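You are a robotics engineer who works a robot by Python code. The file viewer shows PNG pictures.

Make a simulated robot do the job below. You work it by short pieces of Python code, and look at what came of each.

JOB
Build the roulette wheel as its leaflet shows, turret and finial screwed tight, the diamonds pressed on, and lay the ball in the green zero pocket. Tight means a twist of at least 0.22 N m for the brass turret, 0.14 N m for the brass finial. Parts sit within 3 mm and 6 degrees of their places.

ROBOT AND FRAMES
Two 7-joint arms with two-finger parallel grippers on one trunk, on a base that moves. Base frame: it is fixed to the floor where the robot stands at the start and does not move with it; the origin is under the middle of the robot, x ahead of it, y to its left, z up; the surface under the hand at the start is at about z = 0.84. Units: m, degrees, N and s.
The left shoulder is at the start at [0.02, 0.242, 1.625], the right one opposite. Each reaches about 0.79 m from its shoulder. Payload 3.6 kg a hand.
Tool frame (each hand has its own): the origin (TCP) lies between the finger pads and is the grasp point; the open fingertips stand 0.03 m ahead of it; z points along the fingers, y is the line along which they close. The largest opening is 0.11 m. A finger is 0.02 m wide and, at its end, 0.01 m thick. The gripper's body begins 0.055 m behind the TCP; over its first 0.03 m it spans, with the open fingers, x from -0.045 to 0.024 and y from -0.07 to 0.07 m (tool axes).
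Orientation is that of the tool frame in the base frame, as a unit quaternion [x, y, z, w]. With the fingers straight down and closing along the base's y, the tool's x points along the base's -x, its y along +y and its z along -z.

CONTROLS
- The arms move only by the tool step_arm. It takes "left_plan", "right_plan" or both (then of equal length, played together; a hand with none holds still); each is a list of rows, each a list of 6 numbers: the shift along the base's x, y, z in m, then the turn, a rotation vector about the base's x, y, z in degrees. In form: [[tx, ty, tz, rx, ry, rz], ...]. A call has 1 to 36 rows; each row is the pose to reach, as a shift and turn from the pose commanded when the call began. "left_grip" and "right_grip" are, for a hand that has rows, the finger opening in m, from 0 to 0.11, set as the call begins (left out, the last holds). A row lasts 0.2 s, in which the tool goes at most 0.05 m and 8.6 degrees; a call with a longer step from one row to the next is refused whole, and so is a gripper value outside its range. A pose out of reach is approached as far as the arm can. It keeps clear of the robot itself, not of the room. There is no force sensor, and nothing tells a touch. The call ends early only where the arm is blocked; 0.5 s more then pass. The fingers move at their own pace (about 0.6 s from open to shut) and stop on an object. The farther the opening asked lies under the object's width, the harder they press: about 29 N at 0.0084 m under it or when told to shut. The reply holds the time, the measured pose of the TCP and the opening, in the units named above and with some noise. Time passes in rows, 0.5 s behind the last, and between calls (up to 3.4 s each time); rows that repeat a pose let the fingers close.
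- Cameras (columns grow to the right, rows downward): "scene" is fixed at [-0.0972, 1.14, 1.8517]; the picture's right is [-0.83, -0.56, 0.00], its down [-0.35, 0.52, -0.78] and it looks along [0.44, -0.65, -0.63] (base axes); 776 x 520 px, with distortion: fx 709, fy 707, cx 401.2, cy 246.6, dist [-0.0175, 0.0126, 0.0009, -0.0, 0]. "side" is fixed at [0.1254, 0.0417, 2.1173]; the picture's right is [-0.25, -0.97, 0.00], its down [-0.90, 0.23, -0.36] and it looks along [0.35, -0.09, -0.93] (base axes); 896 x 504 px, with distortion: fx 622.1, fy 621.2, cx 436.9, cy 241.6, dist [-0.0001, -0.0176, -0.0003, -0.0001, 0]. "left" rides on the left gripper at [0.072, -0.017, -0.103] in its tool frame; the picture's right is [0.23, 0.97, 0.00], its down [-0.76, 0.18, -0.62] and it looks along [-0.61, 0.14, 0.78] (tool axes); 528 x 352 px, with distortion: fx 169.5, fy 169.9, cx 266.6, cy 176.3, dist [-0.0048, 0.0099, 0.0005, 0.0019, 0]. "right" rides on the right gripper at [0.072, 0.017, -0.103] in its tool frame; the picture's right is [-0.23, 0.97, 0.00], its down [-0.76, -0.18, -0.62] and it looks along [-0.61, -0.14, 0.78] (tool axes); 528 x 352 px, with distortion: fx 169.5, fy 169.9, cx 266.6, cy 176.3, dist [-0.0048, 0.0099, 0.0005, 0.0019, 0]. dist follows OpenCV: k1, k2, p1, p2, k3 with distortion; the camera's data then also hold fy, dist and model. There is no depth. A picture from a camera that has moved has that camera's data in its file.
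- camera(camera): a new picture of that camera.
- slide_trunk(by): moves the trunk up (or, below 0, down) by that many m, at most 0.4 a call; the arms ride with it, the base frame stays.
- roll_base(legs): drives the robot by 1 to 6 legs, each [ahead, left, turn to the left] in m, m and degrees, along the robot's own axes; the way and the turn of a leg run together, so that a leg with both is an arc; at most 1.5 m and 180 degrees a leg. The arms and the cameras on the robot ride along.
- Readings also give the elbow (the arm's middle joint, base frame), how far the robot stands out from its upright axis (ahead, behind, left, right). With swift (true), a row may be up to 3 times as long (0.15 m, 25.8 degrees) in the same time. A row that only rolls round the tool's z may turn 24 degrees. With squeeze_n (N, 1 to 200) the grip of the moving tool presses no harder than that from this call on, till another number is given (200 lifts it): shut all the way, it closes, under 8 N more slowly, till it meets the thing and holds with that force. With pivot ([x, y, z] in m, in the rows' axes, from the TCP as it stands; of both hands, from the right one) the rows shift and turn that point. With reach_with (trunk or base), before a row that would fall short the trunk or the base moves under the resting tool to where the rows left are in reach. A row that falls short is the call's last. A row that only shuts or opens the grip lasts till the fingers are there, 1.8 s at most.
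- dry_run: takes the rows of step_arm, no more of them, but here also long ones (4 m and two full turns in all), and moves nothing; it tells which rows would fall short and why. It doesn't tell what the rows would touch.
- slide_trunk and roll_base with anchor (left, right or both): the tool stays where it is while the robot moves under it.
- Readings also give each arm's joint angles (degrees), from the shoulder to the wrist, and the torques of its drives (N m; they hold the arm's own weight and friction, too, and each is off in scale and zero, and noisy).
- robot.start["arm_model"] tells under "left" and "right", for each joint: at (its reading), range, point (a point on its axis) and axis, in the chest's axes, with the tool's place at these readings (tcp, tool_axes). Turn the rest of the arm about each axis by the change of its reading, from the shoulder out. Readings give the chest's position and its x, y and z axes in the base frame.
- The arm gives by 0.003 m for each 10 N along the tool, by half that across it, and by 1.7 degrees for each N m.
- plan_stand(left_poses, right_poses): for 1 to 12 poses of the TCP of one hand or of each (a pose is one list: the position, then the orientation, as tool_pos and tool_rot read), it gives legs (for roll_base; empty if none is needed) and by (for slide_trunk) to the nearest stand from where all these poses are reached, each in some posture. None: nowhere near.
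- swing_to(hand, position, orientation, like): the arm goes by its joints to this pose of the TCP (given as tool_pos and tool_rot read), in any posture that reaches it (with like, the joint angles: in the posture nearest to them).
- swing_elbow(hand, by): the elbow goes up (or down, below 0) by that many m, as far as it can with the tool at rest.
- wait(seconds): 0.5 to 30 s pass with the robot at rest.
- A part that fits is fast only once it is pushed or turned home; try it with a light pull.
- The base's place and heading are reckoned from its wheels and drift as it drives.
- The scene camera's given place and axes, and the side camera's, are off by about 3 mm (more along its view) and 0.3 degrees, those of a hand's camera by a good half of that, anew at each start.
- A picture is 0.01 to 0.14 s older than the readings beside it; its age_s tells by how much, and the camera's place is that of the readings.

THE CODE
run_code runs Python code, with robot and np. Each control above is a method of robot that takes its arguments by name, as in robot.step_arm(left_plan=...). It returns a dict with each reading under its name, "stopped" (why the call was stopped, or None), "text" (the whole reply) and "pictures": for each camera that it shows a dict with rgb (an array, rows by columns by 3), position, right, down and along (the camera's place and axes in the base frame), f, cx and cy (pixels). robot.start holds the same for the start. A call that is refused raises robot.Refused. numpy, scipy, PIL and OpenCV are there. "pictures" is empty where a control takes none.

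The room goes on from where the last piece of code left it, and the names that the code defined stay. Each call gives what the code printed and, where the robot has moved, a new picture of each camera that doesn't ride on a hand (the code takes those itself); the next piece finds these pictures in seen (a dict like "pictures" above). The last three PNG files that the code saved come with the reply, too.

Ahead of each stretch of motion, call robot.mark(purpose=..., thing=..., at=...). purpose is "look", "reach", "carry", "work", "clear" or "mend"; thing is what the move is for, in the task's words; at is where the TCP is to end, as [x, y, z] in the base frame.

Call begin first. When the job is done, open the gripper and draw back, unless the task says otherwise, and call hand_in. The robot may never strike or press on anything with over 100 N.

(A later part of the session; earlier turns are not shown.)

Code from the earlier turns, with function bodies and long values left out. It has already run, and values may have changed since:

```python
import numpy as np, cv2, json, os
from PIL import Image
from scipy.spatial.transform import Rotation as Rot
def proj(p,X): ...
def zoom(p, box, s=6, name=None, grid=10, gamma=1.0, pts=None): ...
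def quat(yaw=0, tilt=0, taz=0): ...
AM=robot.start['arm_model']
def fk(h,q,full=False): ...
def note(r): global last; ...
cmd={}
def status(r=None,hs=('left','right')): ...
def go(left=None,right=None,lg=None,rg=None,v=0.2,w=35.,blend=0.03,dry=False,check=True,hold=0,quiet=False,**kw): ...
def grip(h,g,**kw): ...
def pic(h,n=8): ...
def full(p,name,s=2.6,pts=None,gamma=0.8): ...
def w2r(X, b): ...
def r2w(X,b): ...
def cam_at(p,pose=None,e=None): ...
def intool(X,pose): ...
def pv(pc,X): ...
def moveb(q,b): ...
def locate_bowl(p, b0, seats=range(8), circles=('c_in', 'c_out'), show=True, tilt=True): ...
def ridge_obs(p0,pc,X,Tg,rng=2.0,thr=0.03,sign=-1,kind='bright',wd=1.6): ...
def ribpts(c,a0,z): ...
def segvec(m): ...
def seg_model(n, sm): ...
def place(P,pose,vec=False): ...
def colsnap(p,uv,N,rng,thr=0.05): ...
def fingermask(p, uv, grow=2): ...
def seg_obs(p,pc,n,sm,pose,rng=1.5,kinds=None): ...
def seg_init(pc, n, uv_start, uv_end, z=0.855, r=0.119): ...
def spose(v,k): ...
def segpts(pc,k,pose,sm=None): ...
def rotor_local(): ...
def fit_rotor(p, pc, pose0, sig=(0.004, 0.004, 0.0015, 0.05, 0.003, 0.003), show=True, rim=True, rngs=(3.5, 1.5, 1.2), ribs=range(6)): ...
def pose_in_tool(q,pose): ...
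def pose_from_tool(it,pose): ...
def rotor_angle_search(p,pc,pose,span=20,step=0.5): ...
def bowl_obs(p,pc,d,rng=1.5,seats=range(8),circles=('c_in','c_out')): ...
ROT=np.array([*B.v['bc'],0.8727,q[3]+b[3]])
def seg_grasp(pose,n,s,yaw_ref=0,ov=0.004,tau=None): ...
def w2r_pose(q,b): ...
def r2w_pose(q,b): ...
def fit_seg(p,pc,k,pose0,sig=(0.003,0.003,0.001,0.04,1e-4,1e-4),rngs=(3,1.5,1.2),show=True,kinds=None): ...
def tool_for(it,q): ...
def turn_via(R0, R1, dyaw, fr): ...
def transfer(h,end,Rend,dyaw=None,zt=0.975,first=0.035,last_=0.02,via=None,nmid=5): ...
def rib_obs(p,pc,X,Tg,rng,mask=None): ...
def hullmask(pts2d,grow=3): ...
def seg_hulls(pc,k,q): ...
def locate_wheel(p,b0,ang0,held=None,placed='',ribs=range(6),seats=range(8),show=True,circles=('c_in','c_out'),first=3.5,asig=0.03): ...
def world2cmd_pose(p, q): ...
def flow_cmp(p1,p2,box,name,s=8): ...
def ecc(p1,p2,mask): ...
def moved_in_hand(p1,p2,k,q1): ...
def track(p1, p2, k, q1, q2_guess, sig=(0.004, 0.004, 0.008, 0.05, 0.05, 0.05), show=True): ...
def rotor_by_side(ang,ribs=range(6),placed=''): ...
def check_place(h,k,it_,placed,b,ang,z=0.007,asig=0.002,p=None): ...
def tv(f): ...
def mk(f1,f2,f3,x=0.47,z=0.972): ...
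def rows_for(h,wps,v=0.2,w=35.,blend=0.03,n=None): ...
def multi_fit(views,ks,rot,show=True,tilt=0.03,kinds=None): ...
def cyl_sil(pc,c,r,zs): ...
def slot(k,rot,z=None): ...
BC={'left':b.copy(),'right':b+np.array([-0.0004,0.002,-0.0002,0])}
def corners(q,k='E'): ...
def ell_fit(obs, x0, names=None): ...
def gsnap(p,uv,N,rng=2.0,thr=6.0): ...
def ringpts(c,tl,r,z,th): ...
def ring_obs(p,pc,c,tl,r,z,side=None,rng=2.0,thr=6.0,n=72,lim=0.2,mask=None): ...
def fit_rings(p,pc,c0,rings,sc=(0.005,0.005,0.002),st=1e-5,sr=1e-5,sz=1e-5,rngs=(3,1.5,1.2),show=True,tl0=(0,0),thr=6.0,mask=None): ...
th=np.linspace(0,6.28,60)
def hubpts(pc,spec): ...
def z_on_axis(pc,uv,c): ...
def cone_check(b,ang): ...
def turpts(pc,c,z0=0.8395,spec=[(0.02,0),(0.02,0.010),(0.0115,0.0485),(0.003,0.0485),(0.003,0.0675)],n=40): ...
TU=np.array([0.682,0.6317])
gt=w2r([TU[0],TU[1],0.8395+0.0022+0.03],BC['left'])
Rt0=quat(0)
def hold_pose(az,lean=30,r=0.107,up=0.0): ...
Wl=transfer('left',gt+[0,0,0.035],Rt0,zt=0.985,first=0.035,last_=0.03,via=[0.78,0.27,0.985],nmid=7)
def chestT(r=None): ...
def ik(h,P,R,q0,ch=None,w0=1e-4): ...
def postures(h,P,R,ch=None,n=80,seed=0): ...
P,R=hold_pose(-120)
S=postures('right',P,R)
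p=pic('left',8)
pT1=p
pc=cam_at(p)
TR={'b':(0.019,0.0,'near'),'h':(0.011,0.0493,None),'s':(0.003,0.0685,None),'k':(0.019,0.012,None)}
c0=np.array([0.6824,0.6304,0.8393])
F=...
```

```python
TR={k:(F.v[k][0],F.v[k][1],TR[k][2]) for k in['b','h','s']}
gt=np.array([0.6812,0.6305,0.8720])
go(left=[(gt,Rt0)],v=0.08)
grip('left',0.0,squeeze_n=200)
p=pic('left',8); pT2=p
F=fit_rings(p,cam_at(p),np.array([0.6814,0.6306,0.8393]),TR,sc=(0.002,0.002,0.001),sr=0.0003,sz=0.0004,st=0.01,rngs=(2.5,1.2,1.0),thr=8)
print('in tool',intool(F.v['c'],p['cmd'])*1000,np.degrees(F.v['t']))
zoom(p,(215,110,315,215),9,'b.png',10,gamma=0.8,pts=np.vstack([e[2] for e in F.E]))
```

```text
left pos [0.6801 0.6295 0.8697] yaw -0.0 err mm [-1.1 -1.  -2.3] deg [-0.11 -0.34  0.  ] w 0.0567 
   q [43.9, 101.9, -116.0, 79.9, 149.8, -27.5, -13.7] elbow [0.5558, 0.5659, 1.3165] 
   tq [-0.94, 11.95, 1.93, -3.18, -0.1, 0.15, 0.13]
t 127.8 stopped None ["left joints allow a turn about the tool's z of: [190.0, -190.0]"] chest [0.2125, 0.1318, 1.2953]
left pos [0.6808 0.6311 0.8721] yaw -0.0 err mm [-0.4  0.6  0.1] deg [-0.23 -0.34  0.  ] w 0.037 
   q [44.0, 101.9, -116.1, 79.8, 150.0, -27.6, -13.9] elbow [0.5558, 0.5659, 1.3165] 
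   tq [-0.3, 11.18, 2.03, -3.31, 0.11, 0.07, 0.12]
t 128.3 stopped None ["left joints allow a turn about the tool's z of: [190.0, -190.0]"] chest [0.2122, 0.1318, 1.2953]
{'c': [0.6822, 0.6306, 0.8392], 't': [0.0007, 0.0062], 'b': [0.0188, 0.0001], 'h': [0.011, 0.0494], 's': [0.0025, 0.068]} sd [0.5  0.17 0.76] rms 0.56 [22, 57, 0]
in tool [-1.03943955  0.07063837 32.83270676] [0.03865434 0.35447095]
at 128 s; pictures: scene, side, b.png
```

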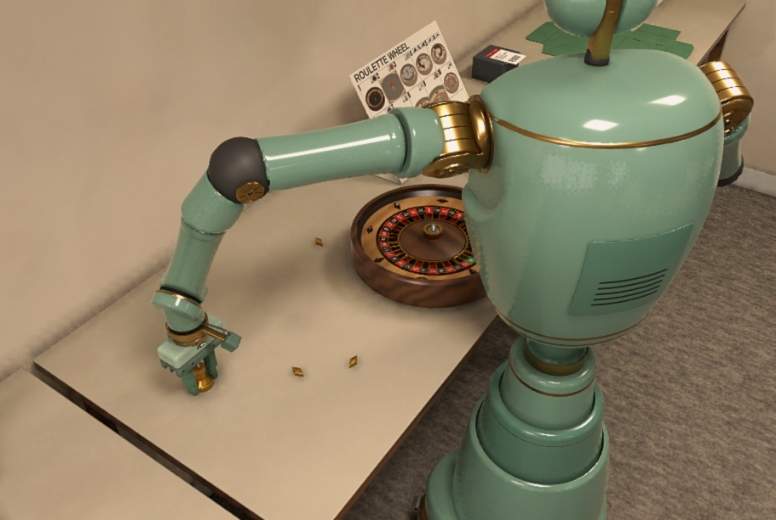

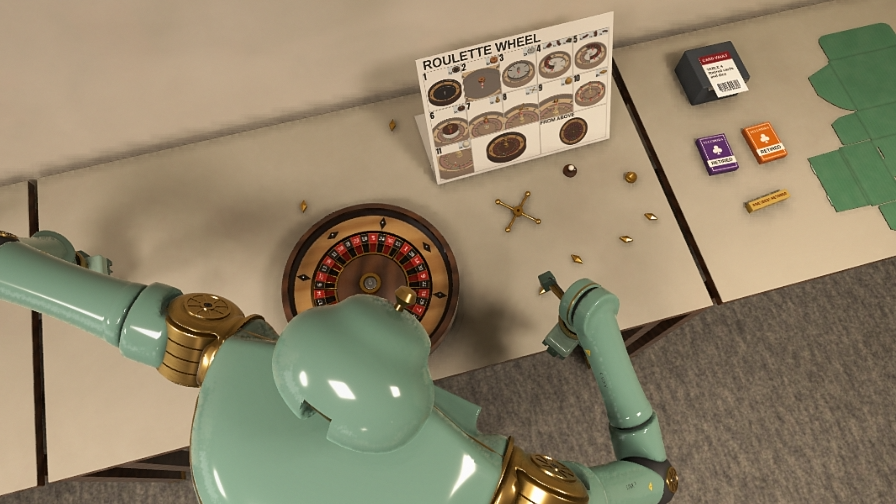

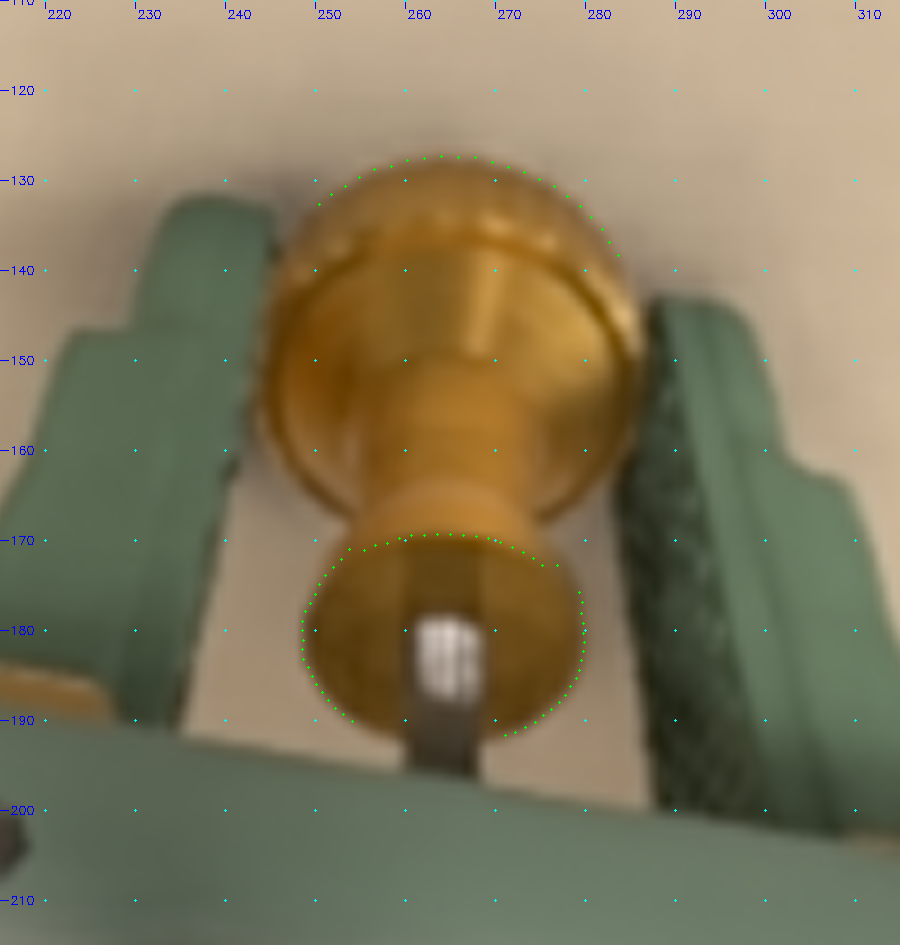

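```python
itT=intool(F.v['c'],pT2['cmd']); axT=pT2['cmd'][1].inv().apply(Rot.from_rotvec([*F.v['t'],0]).apply([0,0,1])); print(axT)
Ph,Rh=hold_pose(-120); Ph=w2r(Ph,BC['right'])
Ps=Ph+Rh.apply([0,0,-0.06])+[0,0,0.035]
q1,e,pts=ik('right',Ps,Rh,np.array([42,20,-70,106,80,-86,-4.])); print(Ps,q1.round(0),e,pts[3])
qr=np.array(last['right_joint angles']); cp,cR=chestT()
for t in np.linspace(0,1,11):
    X,Rt,pts,_=fk('right',qr+(q1-qr)*t,True); X=cp+cR@X; 
    a=cmd['right'][0]; u=(Ps-a)/np.linalg.norm(Ps-a); d=X-a; d=d-u*np.clip(d@u,0,np.linalg.norm(Ps-a))
    print(round(t,1),X.round(3),(cR@Rt)[:,2].round(2),'dev %.3f'%np.linalg.norm(d))
```

```text
[-6.18664532e-03 -6.74641063e-04 -9.99980635e-01]
[ 0.45674662 -0.04945855  1.00280199] [ 52.  25. -69. 116.  94. -93.   8.] 7.61462356380283e-07 [ 0.17654041 -0.29189651  1.10398437]
0.0 [ 0.312 -0.248  0.991] [-0. -0. -1.] dev 0.001
0.1 [ 0.366 -0.315  1.01 ] [ 0.21 -0.4  -0.89] dev 0.087
0.2 [ 0.425 -0.353  1.066] [ 0.46 -0.66 -0.59] dev 0.170
0.3 [ 0.479 -0.349  1.14 ] [ 0.69 -0.7  -0.2 ] dev 0.244
0.4 [ 0.52 -0.3   1.21] [ 0.84 -0.51  0.18] dev 0.293
0.5 [ 0.541 -0.218  1.254] [ 0.9  -0.14  0.41] dev 0.305
0.6 [ 0.541 -0.124  1.257] [0.85 0.29 0.43] dev 0.278
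0.7 [ 0.524 -0.043  1.217] [0.72 0.66 0.23] dev 0.225
0.8 [0.499 0.002 1.146] [ 0.54  0.83 -0.14] dev 0.158
0.9 [ 4.730e-01 -1.000e-03  1.066e+00] [ 0.37  0.75 -0.55] dev 0.081
1.0 [ 0.457 -0.049  1.003] [ 0.25  0.43 -0.87] dev 0.000
at 128 s; pictures: none, as the robot has not moved
```

```python
robot.mark(purpose='reach',thing='rotor (to steady it while the turret is screwed on)',at=Ph.tolist())
try:
    r=note(robot.swing_to(hand='right',position=Ps.tolist(),orientation=Rh.as_quat().tolist(),like=q1.tolist()))
    cmd['right']=(Ps.copy(),Rh); status(r)
except robot.Refused as e:
    print('refused',e)
```

```text
left pos [0.6811 0.6307 0.8721] yaw -0.0 err mm [-0.1  0.2  0.1] deg [-0.23 -0.34  0.  ] w 0.037 
   q [43.9, 102.0, -116.0, 79.9, 149.9, -27.7, -13.8] elbow [0.5558, 0.5659, 1.3165] 
   tq [-0.45, 11.14, 1.54, -3.48, 0.04, 0.09, 0.09]
right pos [ 0.4565 -0.0497  1.0021] yaw 60.3 err mm [-0.2 -0.2 -0.7] deg [0.21 0.09 0.35] w 0.0555 
   q [53.3, 25.4, -70.5, 116.4, 93.9, -91.0, 7.1] elbow [0.1775, -0.297, 1.1115] 
   tq [12.13, -1.58, 4.76, 3.1, 0.29, 0.4, -0.04]
t 133.6 stopped None [] chest [0.2124, 0.1317, 1.2951]
at 134 s; pictures: scene, side
```

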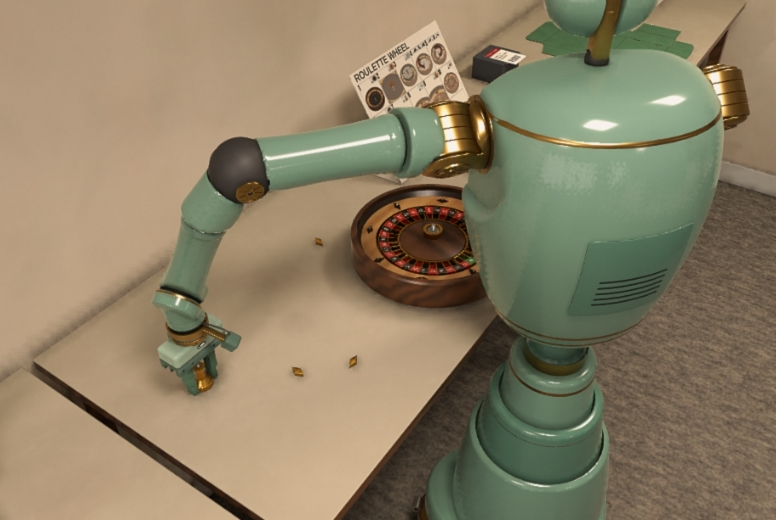

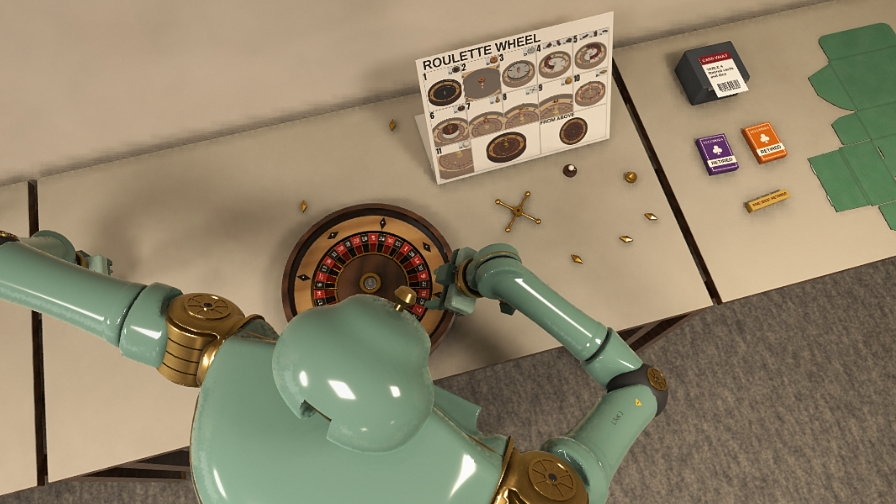

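```python
pR1=pic('right',8)
bR,rqR=locate_wheel(pR1,BC['right'],ROT[3],placed='ABCDEF',asig=0.01)
full(pR1,'a.png',pts=pv(pR1['cam'],np.array([[ROT[0],ROT[1],z] for z in(0.9135,0.9255)])))
ZST=0.9255
Rs=quat(3)
tg=w2r([ROT[0],ROT[1],ZST+0.006],BC['left'])-Rs.apply(itT); print(tg)
Wl=transfer('left',tg,Rs,zt=0.995,first=0.04,last_=0.015,via=[0.80,0.27,0.995],nmid=7)
Ph,Rh=hold_pose(-120); Ph=w2r(Ph,bR)
Wr=[(Ph+Rh.apply([0,0,-0.01])+[0,0,0.01],Rh),(Ph+[0,0,0.006],Rh)]
go(left=Wl,right=Wr,v=0.2,w=40,dry=True)
```

```text
b mm [ 1.33  0.34 -0.02  8.52] sd [0.19 0.22 0.29 1.29] tilt [ 0.12 -0.03] rotor -174.97+-0.20 rc [ 0.21 -0.11  0.51] rms 0.71 [37, 43, 70] rib 0
    A off mm [ 0.28 -0.23 -0.1 ] deg -0.05 5
    B off mm [ 0.46 -0.25  0.2 ] deg -0.32 28
    C off mm [-0.    0.68  0.48] deg -0.01 23
    D off mm [-0.1  -0.06  0.05] deg -0.23 32
    E off mm [ 0.41 -0.39  0.13] deg -0.14 43
    F off mm [-0.21 -0.19 -0.25] deg 0.22 53
[0.52829493 0.07779999 0.96433271]
dry: 21 every row is in reach
at 134 s; pictures: scene, side, a.png
```

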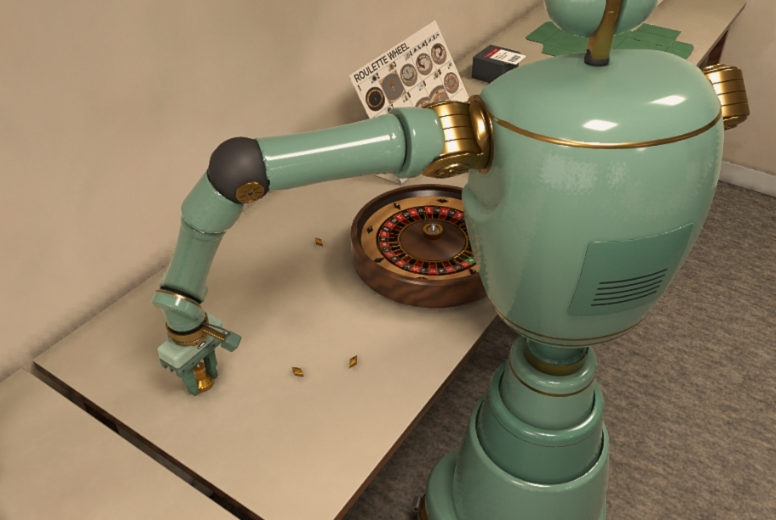

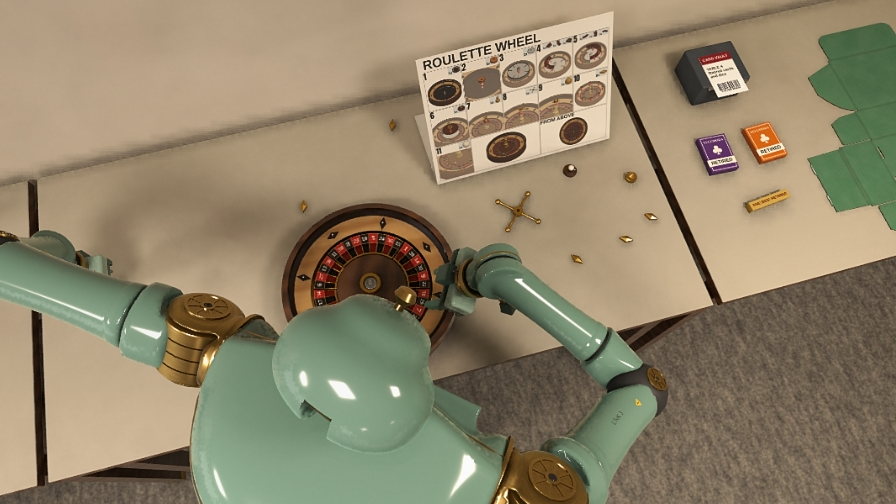

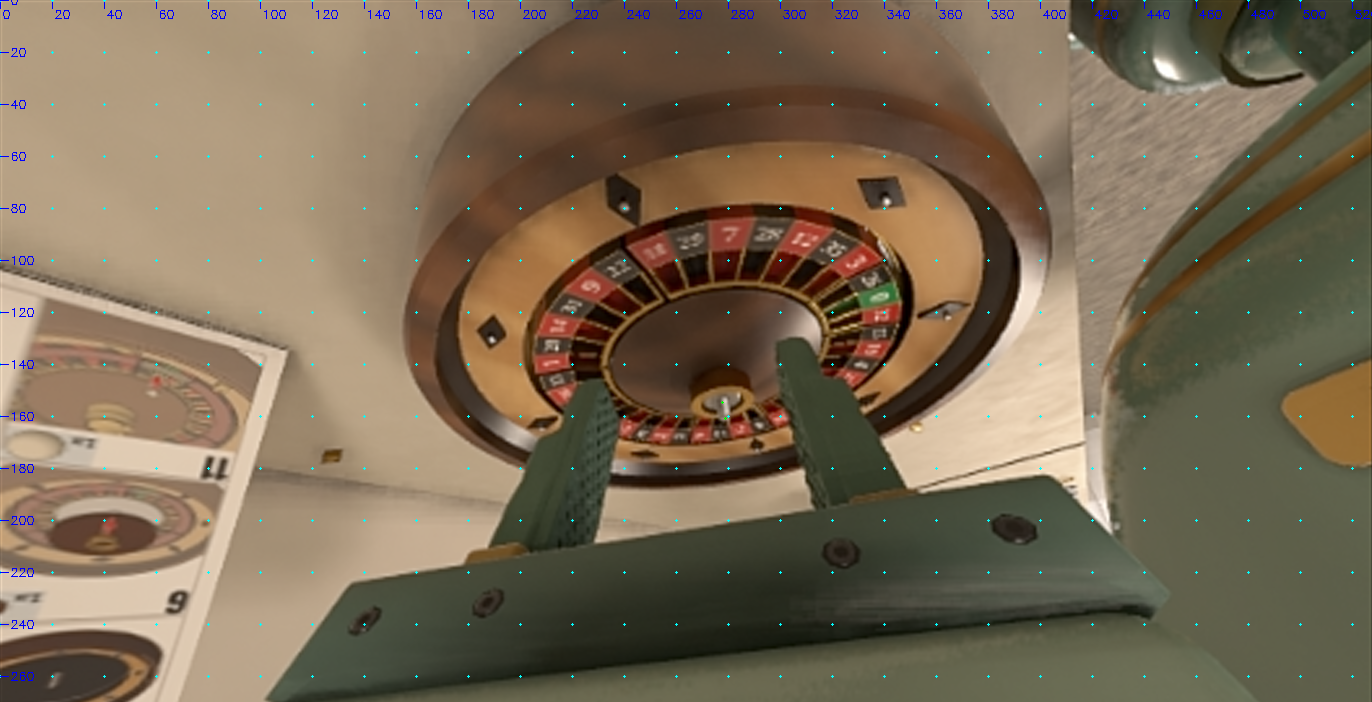

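```python
robot.mark(purpose='carry',thing='brass turret',at=(tg-[0,0,0.008]).tolist())
go(left=Wl,v=0.22,w=40)
def tur_hull(pc,c,t=(0,0)): return [proj(pc,np.vstack([ringpts(c,t,0.0205,z,th) for z in(0,0.012)]+[ringpts(c,t,0.012,0.05,th)]))]
def tur_check(b,ang,asig=0.005,st=0.005):
    p=pic('left',8); pc=cam_at(p); c0=p['cmd'][0]+p['cmd'][1].apply(itT)
    ax=p['cmd'][1].apply(axT); t0=np.cross([0,0,1],ax)[:2]
    F=fit_rings(p,pc,c0,TR,sc=(0.001,0.001,0.0004),sr=0.0001,sz=0.0002,st=st,rngs=(1.5,1.0),thr=8,tl0=t0,show=False)
    b,rq=locate_wheel(p,b,ang,held=tur_hull(pc,F.v['c']),placed='ABCDEF',asig=asig)
    cw=r2w(p['cmd'][0]+Rot.from_rotvec([*p['t2'],0]).apply(c0-p['cmd'][0]),b)
    print('in tool',(intool(F.v['c'],p['cmd'])*1000).round(2),'tilt vs held',np.degrees(F.v['t']-t0).round(2),[len(e[1]) for e in F.E],'| bottom centre - axis',((cw[:2]-rq[:2])*1000).round(2),'z %.4f'%cw[2],'tilt in world',np.degrees(t0+p['t2']).round(2))
    return p,b,rq,cw,F
p,b,rq,cw,F=tur_check(BC['left'],ROT[3]); pT3=p
full(p,'a.png',pts=np.vstack([e[2] for e in F.E]))
pR2=pic('right',8)
zoom(pR2,(240,130,320,200),12,'b.png',10,gamma=0.8)
```

```text
left pos [0.5282 0.0769 0.962 ] yaw 3.1 err mm [-0.1 -0.9 -2.3] deg [ 0.   -0.11  0.09] w 0.037 
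   q [48.9, 44.0, -72.0, 130.7, 98.1, -121.7, 164.0] elbow [0.6456, 0.339, 1.1279] 
   tq [9.14, 2.19, 5.78, 3.64, 0.06, 0.07, 0.12]
t 138.8 stopped None ["left joints allow a turn about the tool's z of: [350.0, -10.0]"] chest [0.2125, 0.1314, 1.295]
b mm [ 2.52  1.06 -1.7   4.81] sd [0.2  0.25 0.08 1.05] tilt [-0.06 -0.05] rotor -174.61+-0.14 rc [ 0.09 -0.06  0.4 ] rms 0.64 [65, 44, 44] rib 0
    A off mm [ 0.28 -0.46 -0.06] deg -0.19 8
    B off mm [0.54 0.26 0.19] deg 0.09 65
    C off mm [-0.25  0.06 -0.09] deg 0.27 12
    D off mm [-0.02  0.2   0.14] deg 0.07 14
    E off mm [ 0.25 -0.44  0.12] deg -0.32 47
    F off mm [-0.43  0.12  0.1 ] deg 0.04 44
in tool [-0.55  0.27 32.74] tilt vs held [0.21 0.18] [12, 52, 0] | bottom centre - axis [ 0.46 -0.62] z 0.9298 tilt in world [-0.04  0.31]
at 139 s; pictures: scene, side, a.png, b.png
```

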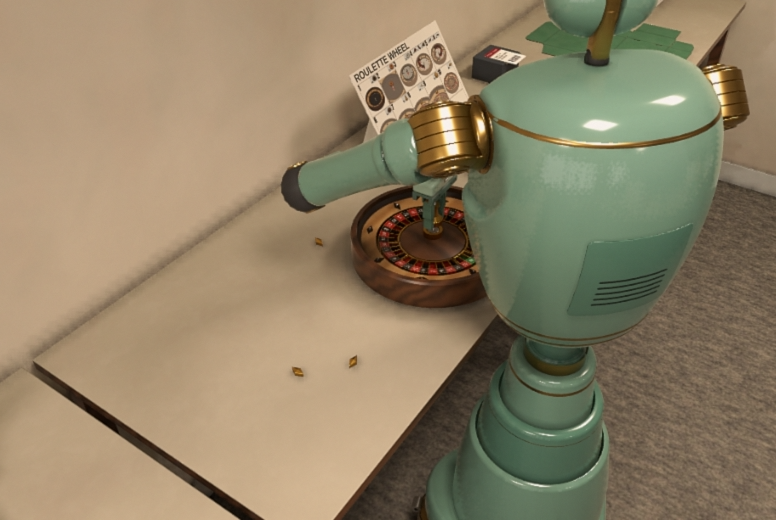

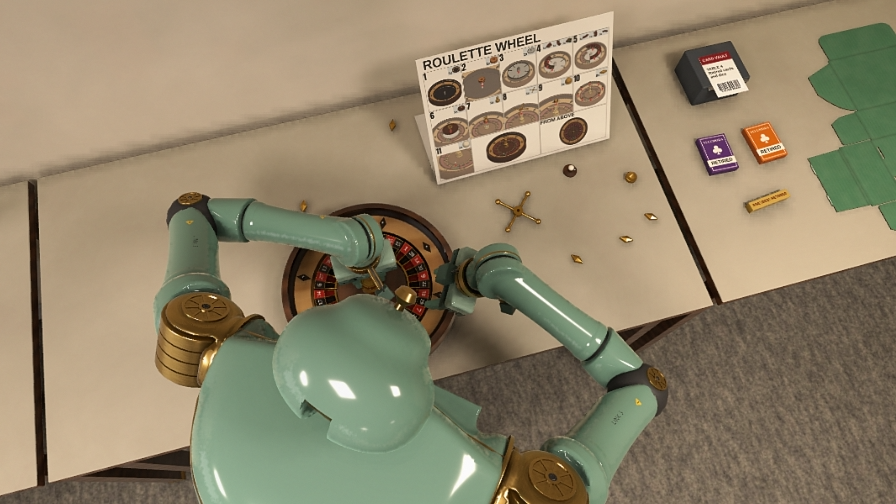

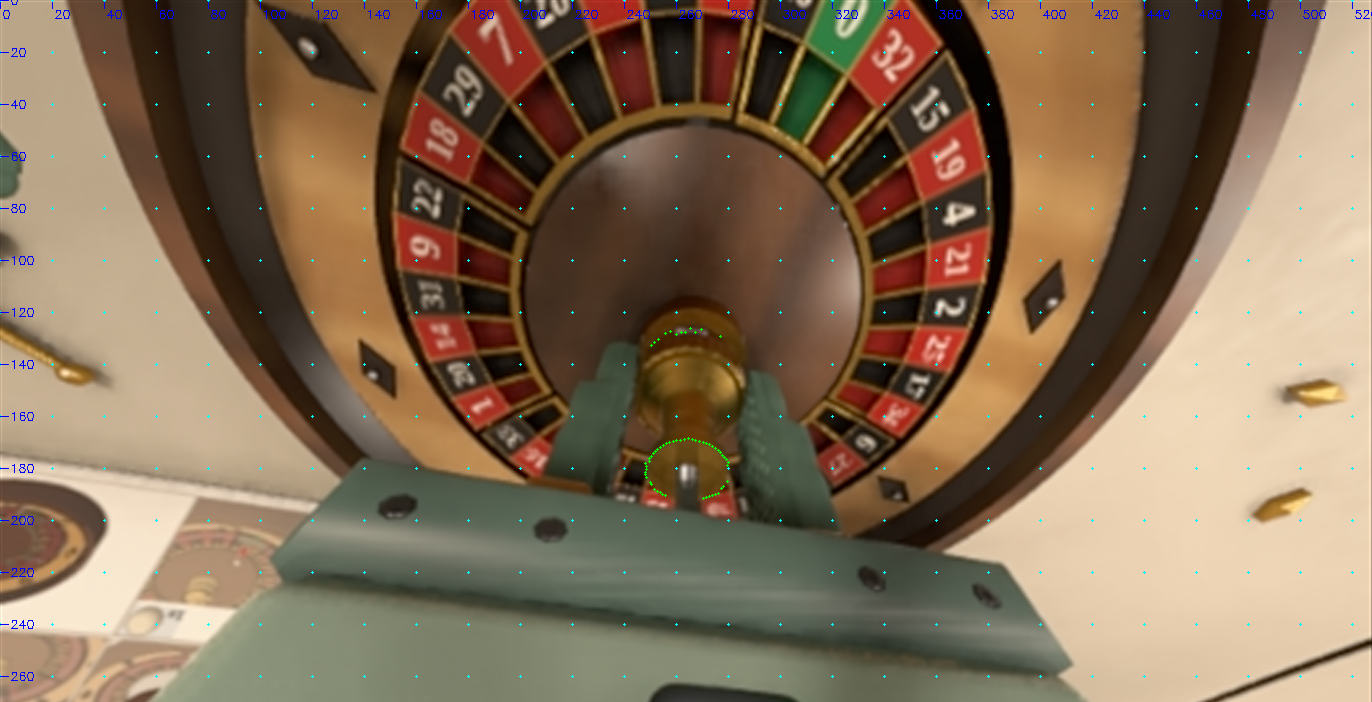

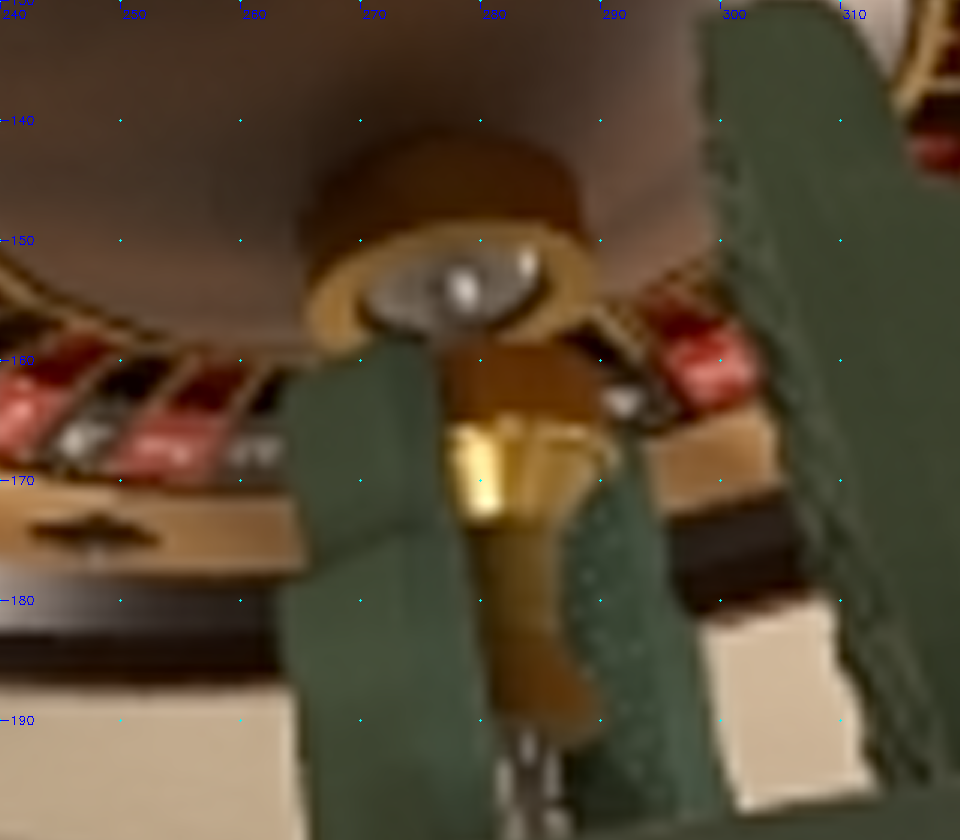

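```python
p0=cmd['left'][0]
Wl=[(p0+[-0.0003,0.0005,-0.001],Rs),(p0+[-0.0003,0.0005,-0.0066],Rs)]
Wr=[(Ph+Rh.apply([0,0,-0.015])+[0,0,0.012],Rh),(Ph+[0,0,0.005],Rh)]
go(left=Wl,right=Wr,rg=0.0,v=0.08,blend=0.01)
p,b,rq,cw,F=tur_check(b,rq[3]); pT4=p
pR3=pic('right',8)
bR,rqR=locate_wheel(pR3,bR,rq[3],placed='ABCDEF',asig=0.005)
full(pR3,'a.png')
full(p,'b.png')
```

```text
left pos [0.5274 0.0778 0.9568] yaw 3.1 err mm [-0.6 -0.5 -0.9] deg [ 0.01 -0.23  0.09] w 0.037 
   q [48.1, 44.0, -72.2, 130.4, 96.9, -121.2, 163.4] elbow [0.643, 0.3414, 1.1228] 
   tq [7.98, 1.16, 5.43, 3.13, 0.1, 0.26, 0.09]
right pos [ 0.4708 -0.0207  0.9203] yaw 60.2 err mm [-0.8 -0.8 -0.4] deg [0.13 0.07 0.17] w 0.0046 
   q [44.6, 19.4, -74.0, 105.2, 81.1, -82.9, -1.8] elbow [0.1796, -0.2556, 1.0668] 
   tq [10.61, -3.06, 4.19, 4.16, 0.2, 0.46, -0.08]
t 140.8 stopped None ["left joints allow a turn about the tool's z of: [340.0, -10.0]", "right joints allow a turn about the tool's z of: [180.0, -170.0]"] chest [0.2125, 0.1316, 1.295]
b mm [2.18 1.48 0.17 4.36] sd [0.27 0.3  0.09 1.59] tilt [ 0.01 -0.07] rotor -174.66+-0.15 rc [ 0.09 -0.12  0.34] rms 0.61 [54, 41, 35] rib 0
    A off mm [ 0.25 -0.47 -0.06] deg -0.12 8
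    B off mm [0.47 0.35 0.18] deg 0.11 65
    C off mm [-0.27 -0.36 -0.15] deg 0.27 11
    D off mm [0.06 0.22 0.1 ] deg -0.08 15
    E off mm [ 0.28 -0.37  0.11] deg -0.31 47
    F off mm [-0.44  0.16  0.16] deg 0.05 32
in tool [-0.94  0.07 32.65] tilt vs held [ 0.06 -0.18] [10, 52, 0] | bottom centre - axis [-0.17  0.4 ] z 0.9251 tilt in world [0.03 0.29]
b mm [ 1.69  0.5  -0.89  7.97] sd [0.11 0.16 0.14 1.63] tilt [0.16 0.03] rotor -174.84+-0.18 rc [ 0.26 -0.09  0.13] rms 0.80 [34, 39, 48] rib 0
    A off mm [ 0.3  -0.08 -0.04] deg 0.03 10
    B off mm [0.3  0.23 0.22] deg 0.12 51
    D off mm [ 0.76 -0.58 -0.04] deg -0.55 32
    E off mm [ 0.5  -0.4   0.11] deg -0.34 44
    F off mm [-0.25  0.14 -0.06] deg 0.21 47
at 141 s; pictures: scene, side, a.png, b.png
```

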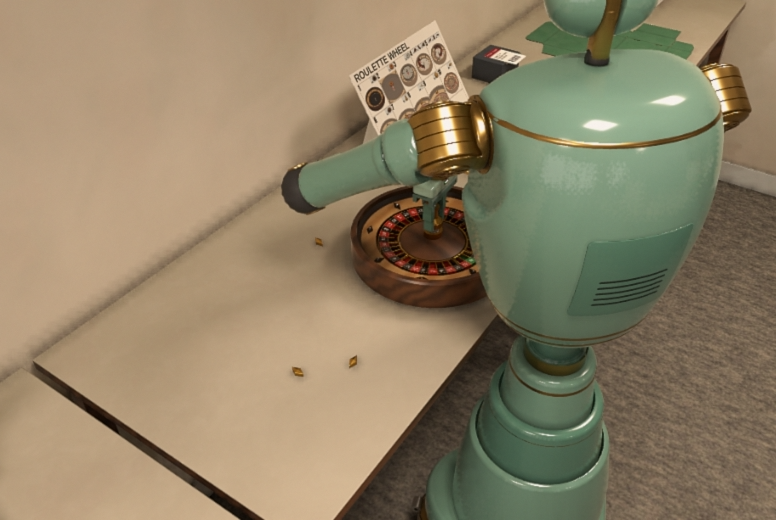

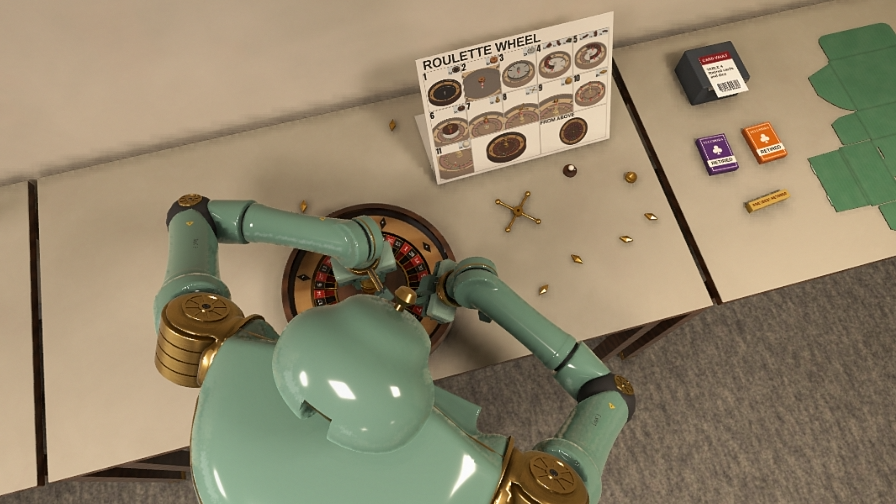

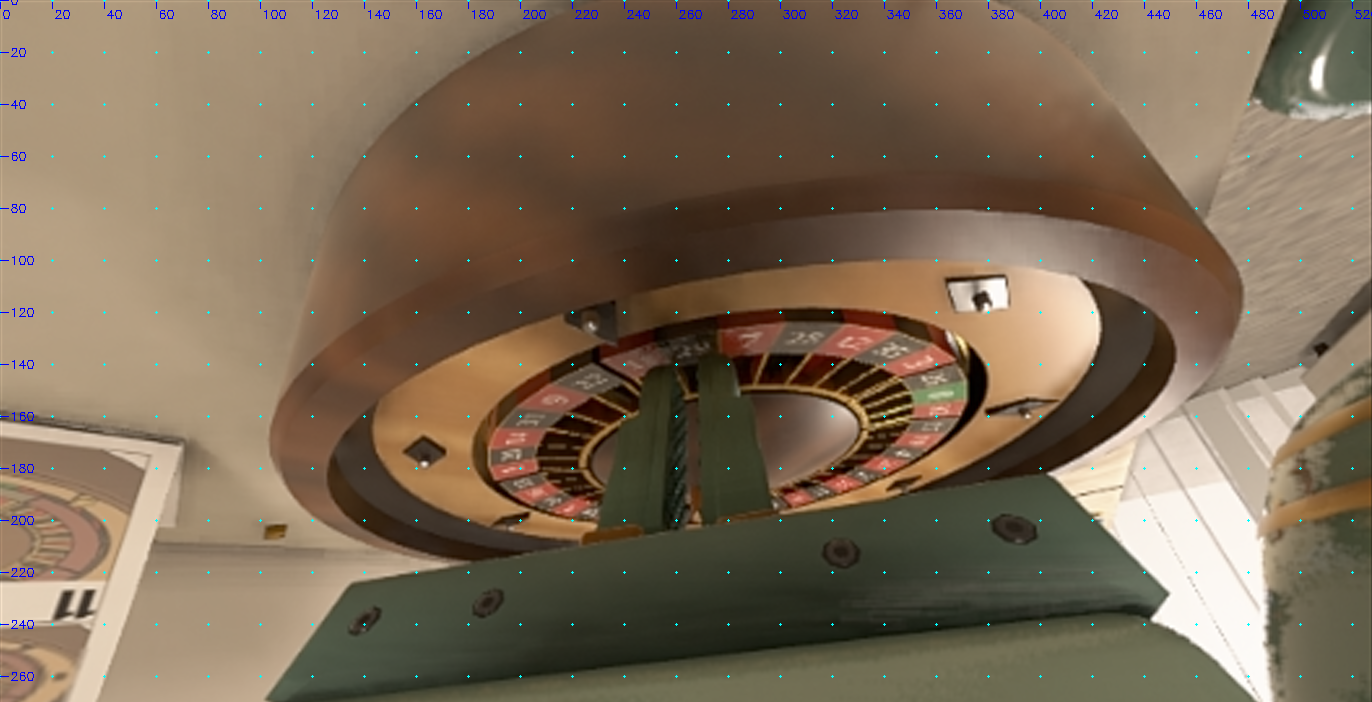

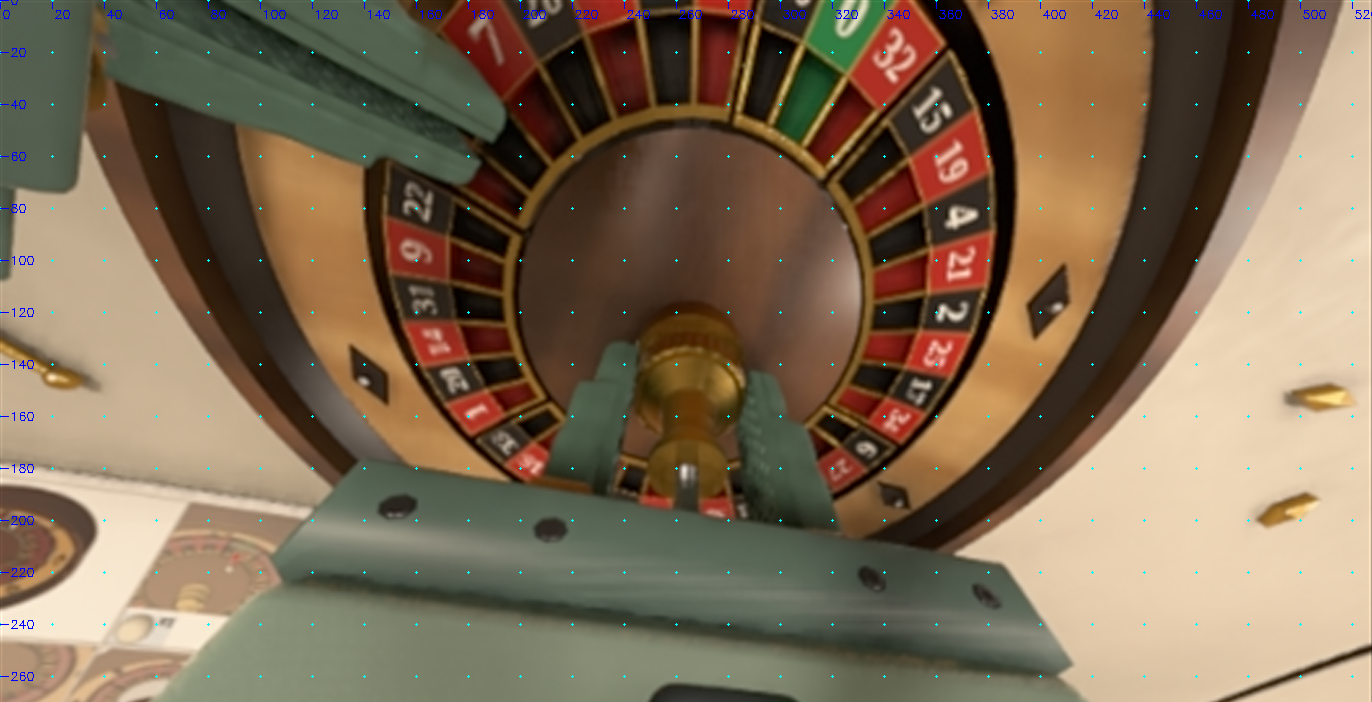

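```python
def tq(n=12):
    A=[robot.camera(camera='left') for i in range(n)]
    return {h:np.mean([a[h+'_joint torques'] for a in A],0) for h in('left','right')},{h:np.mean([a[h+'_tool_pos'] for a in A],0) for h in('left','right')},{h:np.std([a[h+'_joint torques'] for a in A],0) for h in('left','right')}
T0=tq(); print({h:T0[0][h].round(2) for h in T0[0]},{h:T0[2][h].round(2) for h in T0[0]},{h:((T0[1][h]-cmd[h][0])*1000).round(2) for h in T0[0]})
def jac(h,r=None,pt=None):
    r=r or last; cp,cR=chestT(r); X,Rt,pts,axs=fk(h,np.array(r[h+'_joint angles']),True); X=cp+cR@X if pt is None else pt; pts=cp+pts@cR.T; axs=axs@cR.T
    return np.vstack([np.cross(axs,X-pts).T,axs.T])
robot.mark(purpose='reach',thing='rotor (to steady it while the turret is screwed on)',at=(cmd['right'][0]-[0,0,0.0063]).tolist())
go(left=[(cmd['left'][0]+[0,-0.0002,-0.002],Rs)],right=[(cmd['right'][0]-[0,0,0.0063],Rh)],v=0.02)
T1=tq(); print({h:T1[0][h].round(2) for h in T0[0]},{h:((T1[1][h]-cmd[h][0])*1000).round(2) for h in T0[0]})
for h in T0[0]:
    J=jac(h); print(h,'dF',np.linalg.lstsq(J[:3].T,T1[0][h]-T0[0][h],rcond=None)[0].round(1),'Jz',J[2].round(2))
p,b,rq,cw,F=tur_check(b,rq[3]); pT5=p
pR4=pic('right',8)
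bR,rqR=locate_wheel(pR4,bR,rq[3],placed='ABCDEF',asig=0.005)
Image.fromarray(np.hstack([zoom(pR3,(215,105,315,175),7,gamma=0.7),zoom(pR4,(215,105,315,175),7,gamma=0.7)])).save('a.png')
```

```text
Traceback (most recent call last):
  File "code124", line 4, in <module>
    T0=tq(); print({h:T0[0][h].round(2) for h in T0[0]},{h:T0[2][h].round(2) for h in T0[0]},{h:((T0[1][h]-cmd[h][0])*1000).round(2) for h in T0[0]})
  File "code124", line 3, in tq
    return {h:np.mean([a[h+'_joint torques'] for a in A],0) for h in('left','right')},{h:np.mean([a[h+'_tool_pos'] for a in A],0) for h in('left','right')},{h:np.std([a[h+'_joint torques'] for a in A],0) for h in('left','right')}
                       ~^^^^^^^^^^^^^^^^^^^^
KeyError: 'left_joint torques'
at 141 s; pictures: none, as the robot has not moved
```

```python
a=robot.camera(camera='left'); print(a.keys(), a['text'])
a=robot.dry_run(left_plan=[[0]*6]); print(a.keys(), a['text'])
```

```text
dict_keys(['stopped', 'text', 'taken', 'pictures']) taken
dict_keys(['stopped', 'text', 'every row is in reach', 'pictures']) every row is in reach
at 141 s; pictures: scene, side
```

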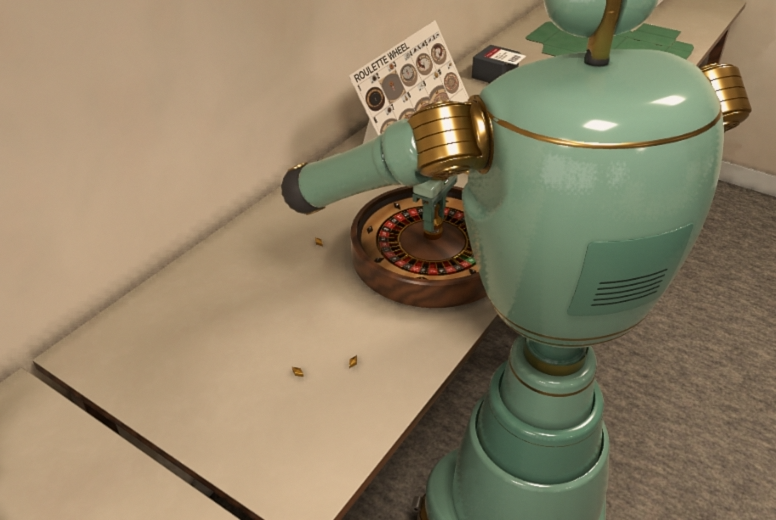

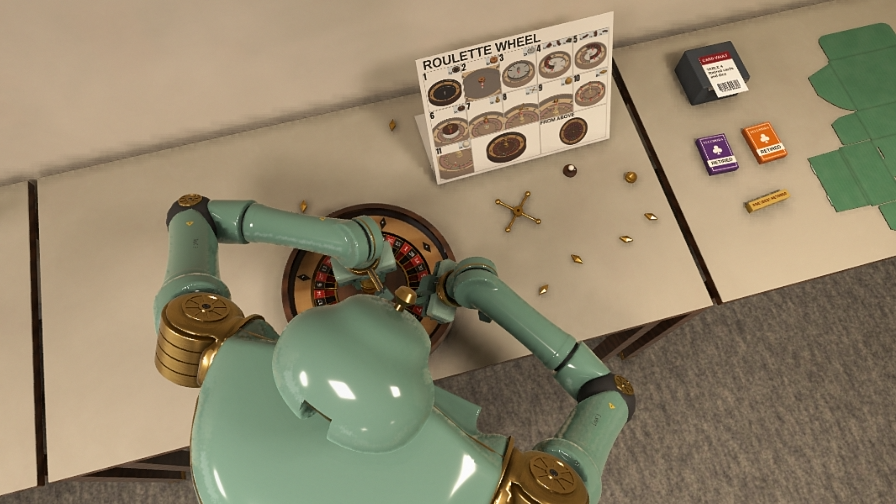

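```python
def jac(h,r=None,pt=None):
    r=r or last; cp,cR=chestT(r); X,Rt,pts,axs=fk(h,np.array(r[h+'_joint angles']),True); X=cp+cR@X if pt is None else pt; pts=cp+pts@cR.T; axs=axs@cR.T
    return np.vstack([np.cross(axs,X-pts).T,axs.T])
def dforce(r0,r1,h):
    J=jac(h,r1,pt=cmd[h][0]+cmd[h][1].apply([0,0,0.03])); d=np.array(r1[h+'_joint torques'])-r0[h+'_joint torques']; w=1/np.array([.4,.4,.25,.25,.08,.08,.04])
    return np.linalg.lstsq(J[:3].T*w[:,None],d*w,rcond=None)[0].round(1)
r0=dict(last); rfree=dict(last)
robot.mark(purpose='reach',thing='rotor (to steady it while the turret is screwed on)',at=(cmd['right'][0]-[0,0,0.0063]).tolist())
r1=go(left=[(cmd['left'][0]+[0,-0.0002,-0.002],Rs)],right=[(cmd['right'][0]-[0,0,0.0063],Rh)],v=0.02)
for h in('left','right'): print(h,'extra force by the hand',dforce(r0,r1,h))
p,b,rq,cw,F=tur_check(b,rq[3]); pT5=p
pR4=pic('right',8)
bR,rqR=locate_wheel(pR4,bR,rq[3],placed='ABCDEF',asig=0.005)
Image.fromarray(np.hstack([zoom(pR3,(215,105,315,175),7,gamma=0.7),zoom(pR4,(215,105,315,175),7,gamma=0.7)])).save('a.png')
```

```text
left pos [0.5288 0.0788 0.9547] yaw 3.1 err mm [ 0.8  0.7 -1. ] deg [ 0.01 -0.23  0.09] w 0.037 
   q [47.6, 44.0, -72.1, 130.1, 96.1, -120.8, 162.8] elbow [0.6431, 0.3452, 1.1223] 
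   tq [8.32, 2.23, 5.34, 3.72, 0.01, 0.09, 0.13]
right pos [ 0.4708 -0.0205  0.9159] yaw 60.2 err mm [-0.8 -0.6  1.5] deg [ 0.18 -0.02  0.16] w 0.0002 
   q [44.2, 19.4, -74.0, 104.8, 80.8, -82.4, -2.4] elbow [0.1766, -0.2538, 1.0694] 
   tq [8.88, -2.68, 2.67, 2.97, 0.13, 0.26, -0.07]
t 141.8 stopped None ["left joints allow a turn about the tool's z of: [340.0, -10.0]", "right joints allow a turn about the tool's z of: [180.0, -170.0]"] chest [0.2124, 0.1315, 1.2951]
left extra force by the hand [0.7 1.4 1.8]
right extra force by the hand [ 0.9  1.7 -5.5]
b mm [ 2.68  1.74 -0.84  4.32] sd [0.27 0.28 0.08 1.58] tilt [-0.06 -0.08] rotor -174.67+-0.15 rc [ 0.07 -0.09  0.47] rms 0.62 [54, 44, 35] rib 0
    A off mm [ 0.26 -0.56 -0.08] deg -0.06 8
    B off mm [0.45 0.24 0.37] deg 0.15 65
    C off mm [-0.08 -0.29 -0.09] deg 0.27 11
    D off mm [-0.01  0.15  0.11] deg -0.07 15
    E off mm [ 0.1  -0.24 -0.03] deg -0.41 47
    F off mm [-0.44  0.34  0.19] deg 0.32 31
in tool [-0.91  0.05 32.53] tilt vs held [ 0.1  -0.18] [10, 47, 0] | bottom centre - axis [0.35 0.4 ] z 0.9221 tilt in world [-0.04  0.28]
b mm [ 1.81 -0.24  2.33  8.72] sd [0.11 0.15 0.14 1.44] tilt [0.16 0.02] rotor -175.03+-0.18 rc [1.   0.47 2.37] rms 1.11 [32, 36, 46] rib 0
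    A off mm [0.8  1.06 1.1 ] deg -0.01 10
    B off mm [-0.35 -1.05 -1.55] deg -0.05 45
    C off mm [ 1.93 -0.97  0.23] deg 0.12 5
    D off mm [0.48 2.69 2.  ] deg -0.98 38
    E off mm [-0.16  0.18  0.23] deg -0.24 19
    F off mm [ 1.32 -0.03  0.36] deg -0.28 25
at 142 s; pictures: scene, side, a.png
```

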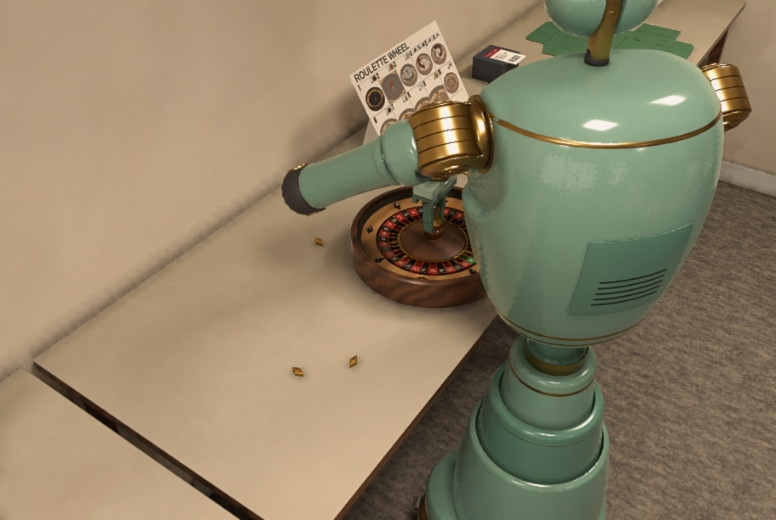

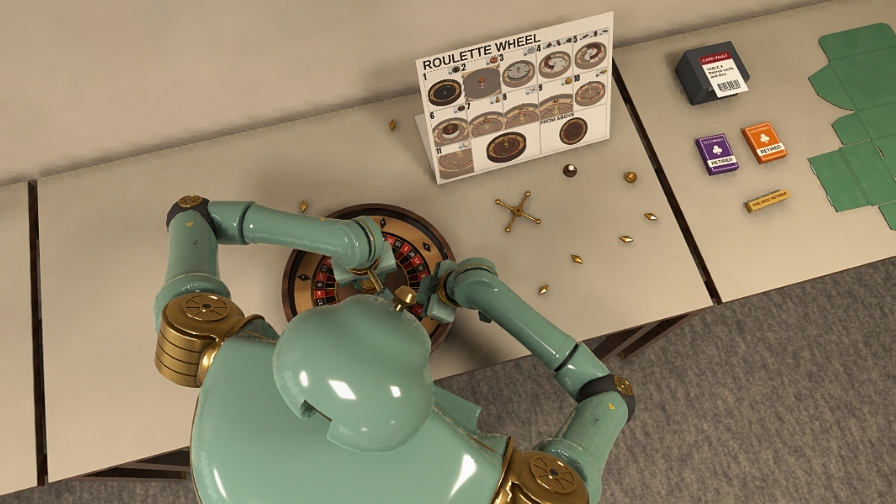

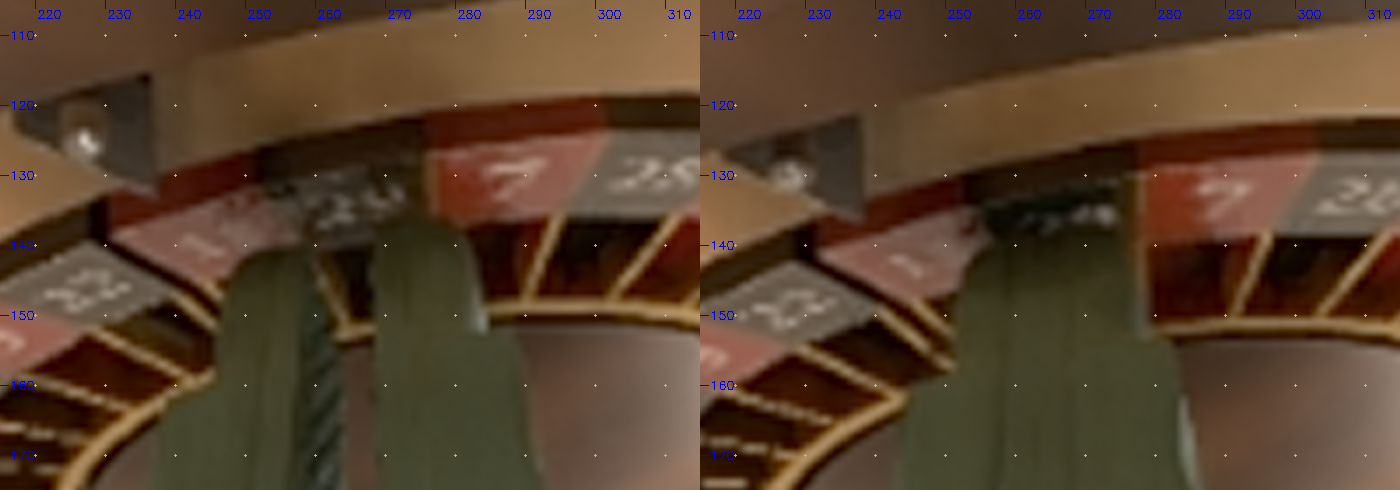

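```python
robot.mark(purpose='carry',thing='brass turret',at=(cmd['left'][0]-[0,0,0.003]).tolist())
r0=dict(last); rfreeL=dict(last)
r1=go(left=[(cmd['left'][0]+[-0.0002,-0.0002,-0.003],Rs)],v=0.02)
print('extra force by the hand',dforce(r0,r1,'left'))
p,b,rq,cw,F=tur_check(b,rq[3]); pT6=p
```

```text
left pos [0.5283 0.0773 0.9507] yaw 3.1 err mm [ 0.5 -0.6 -2. ] deg [ 0.01 -0.34  0.09] w 0.037 
   q [47.3, 43.7, -72.3, 129.6, 95.5, -120.7, 162.6] elbow [0.642, 0.3401, 1.1199] 
   tq [8.92, 0.53, 5.19, 4.23, 0.33, 0.41, 0.12]
t 142.6 stopped None ["left joints allow a turn about the tool's z of: [340.0, -10.0]"] chest [0.2127, 0.1315, 1.295]
extra force by the hand [-1.9 -0.8  1.2]
b mm [ 2.81  1.64 -1.16  4.91] sd [0.26 0.27 0.08 1.57] tilt [-0.05 -0.12] rotor -174.67+-0.15 rc [0.1  0.08 0.72] rms 0.63 [53, 43, 36] rib 0
    A off mm [ 0.32 -0.61 -0.09] deg -0.03 8
    B off mm [0.31 0.14 0.55] deg 0.28 65
    C off mm [-0.    0.18  0.04] deg 0.10 11
    D off mm [0.21 0.18 0.17] deg -0.12 13
    E off mm [-0.01 -0.09 -0.01] deg -0.46 47
    F off mm [-0.41  0.51  0.04] deg 0.34 31
in tool [-0.52 -0.24 32.46] tilt vs held [ 0.03 -0.33] [6, 44, 0] | bottom centre - axis [ 0.28 -0.07] z 0.9187 tilt in world [-0.03  0.24]
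at 143 s; pictures: scene, side
```

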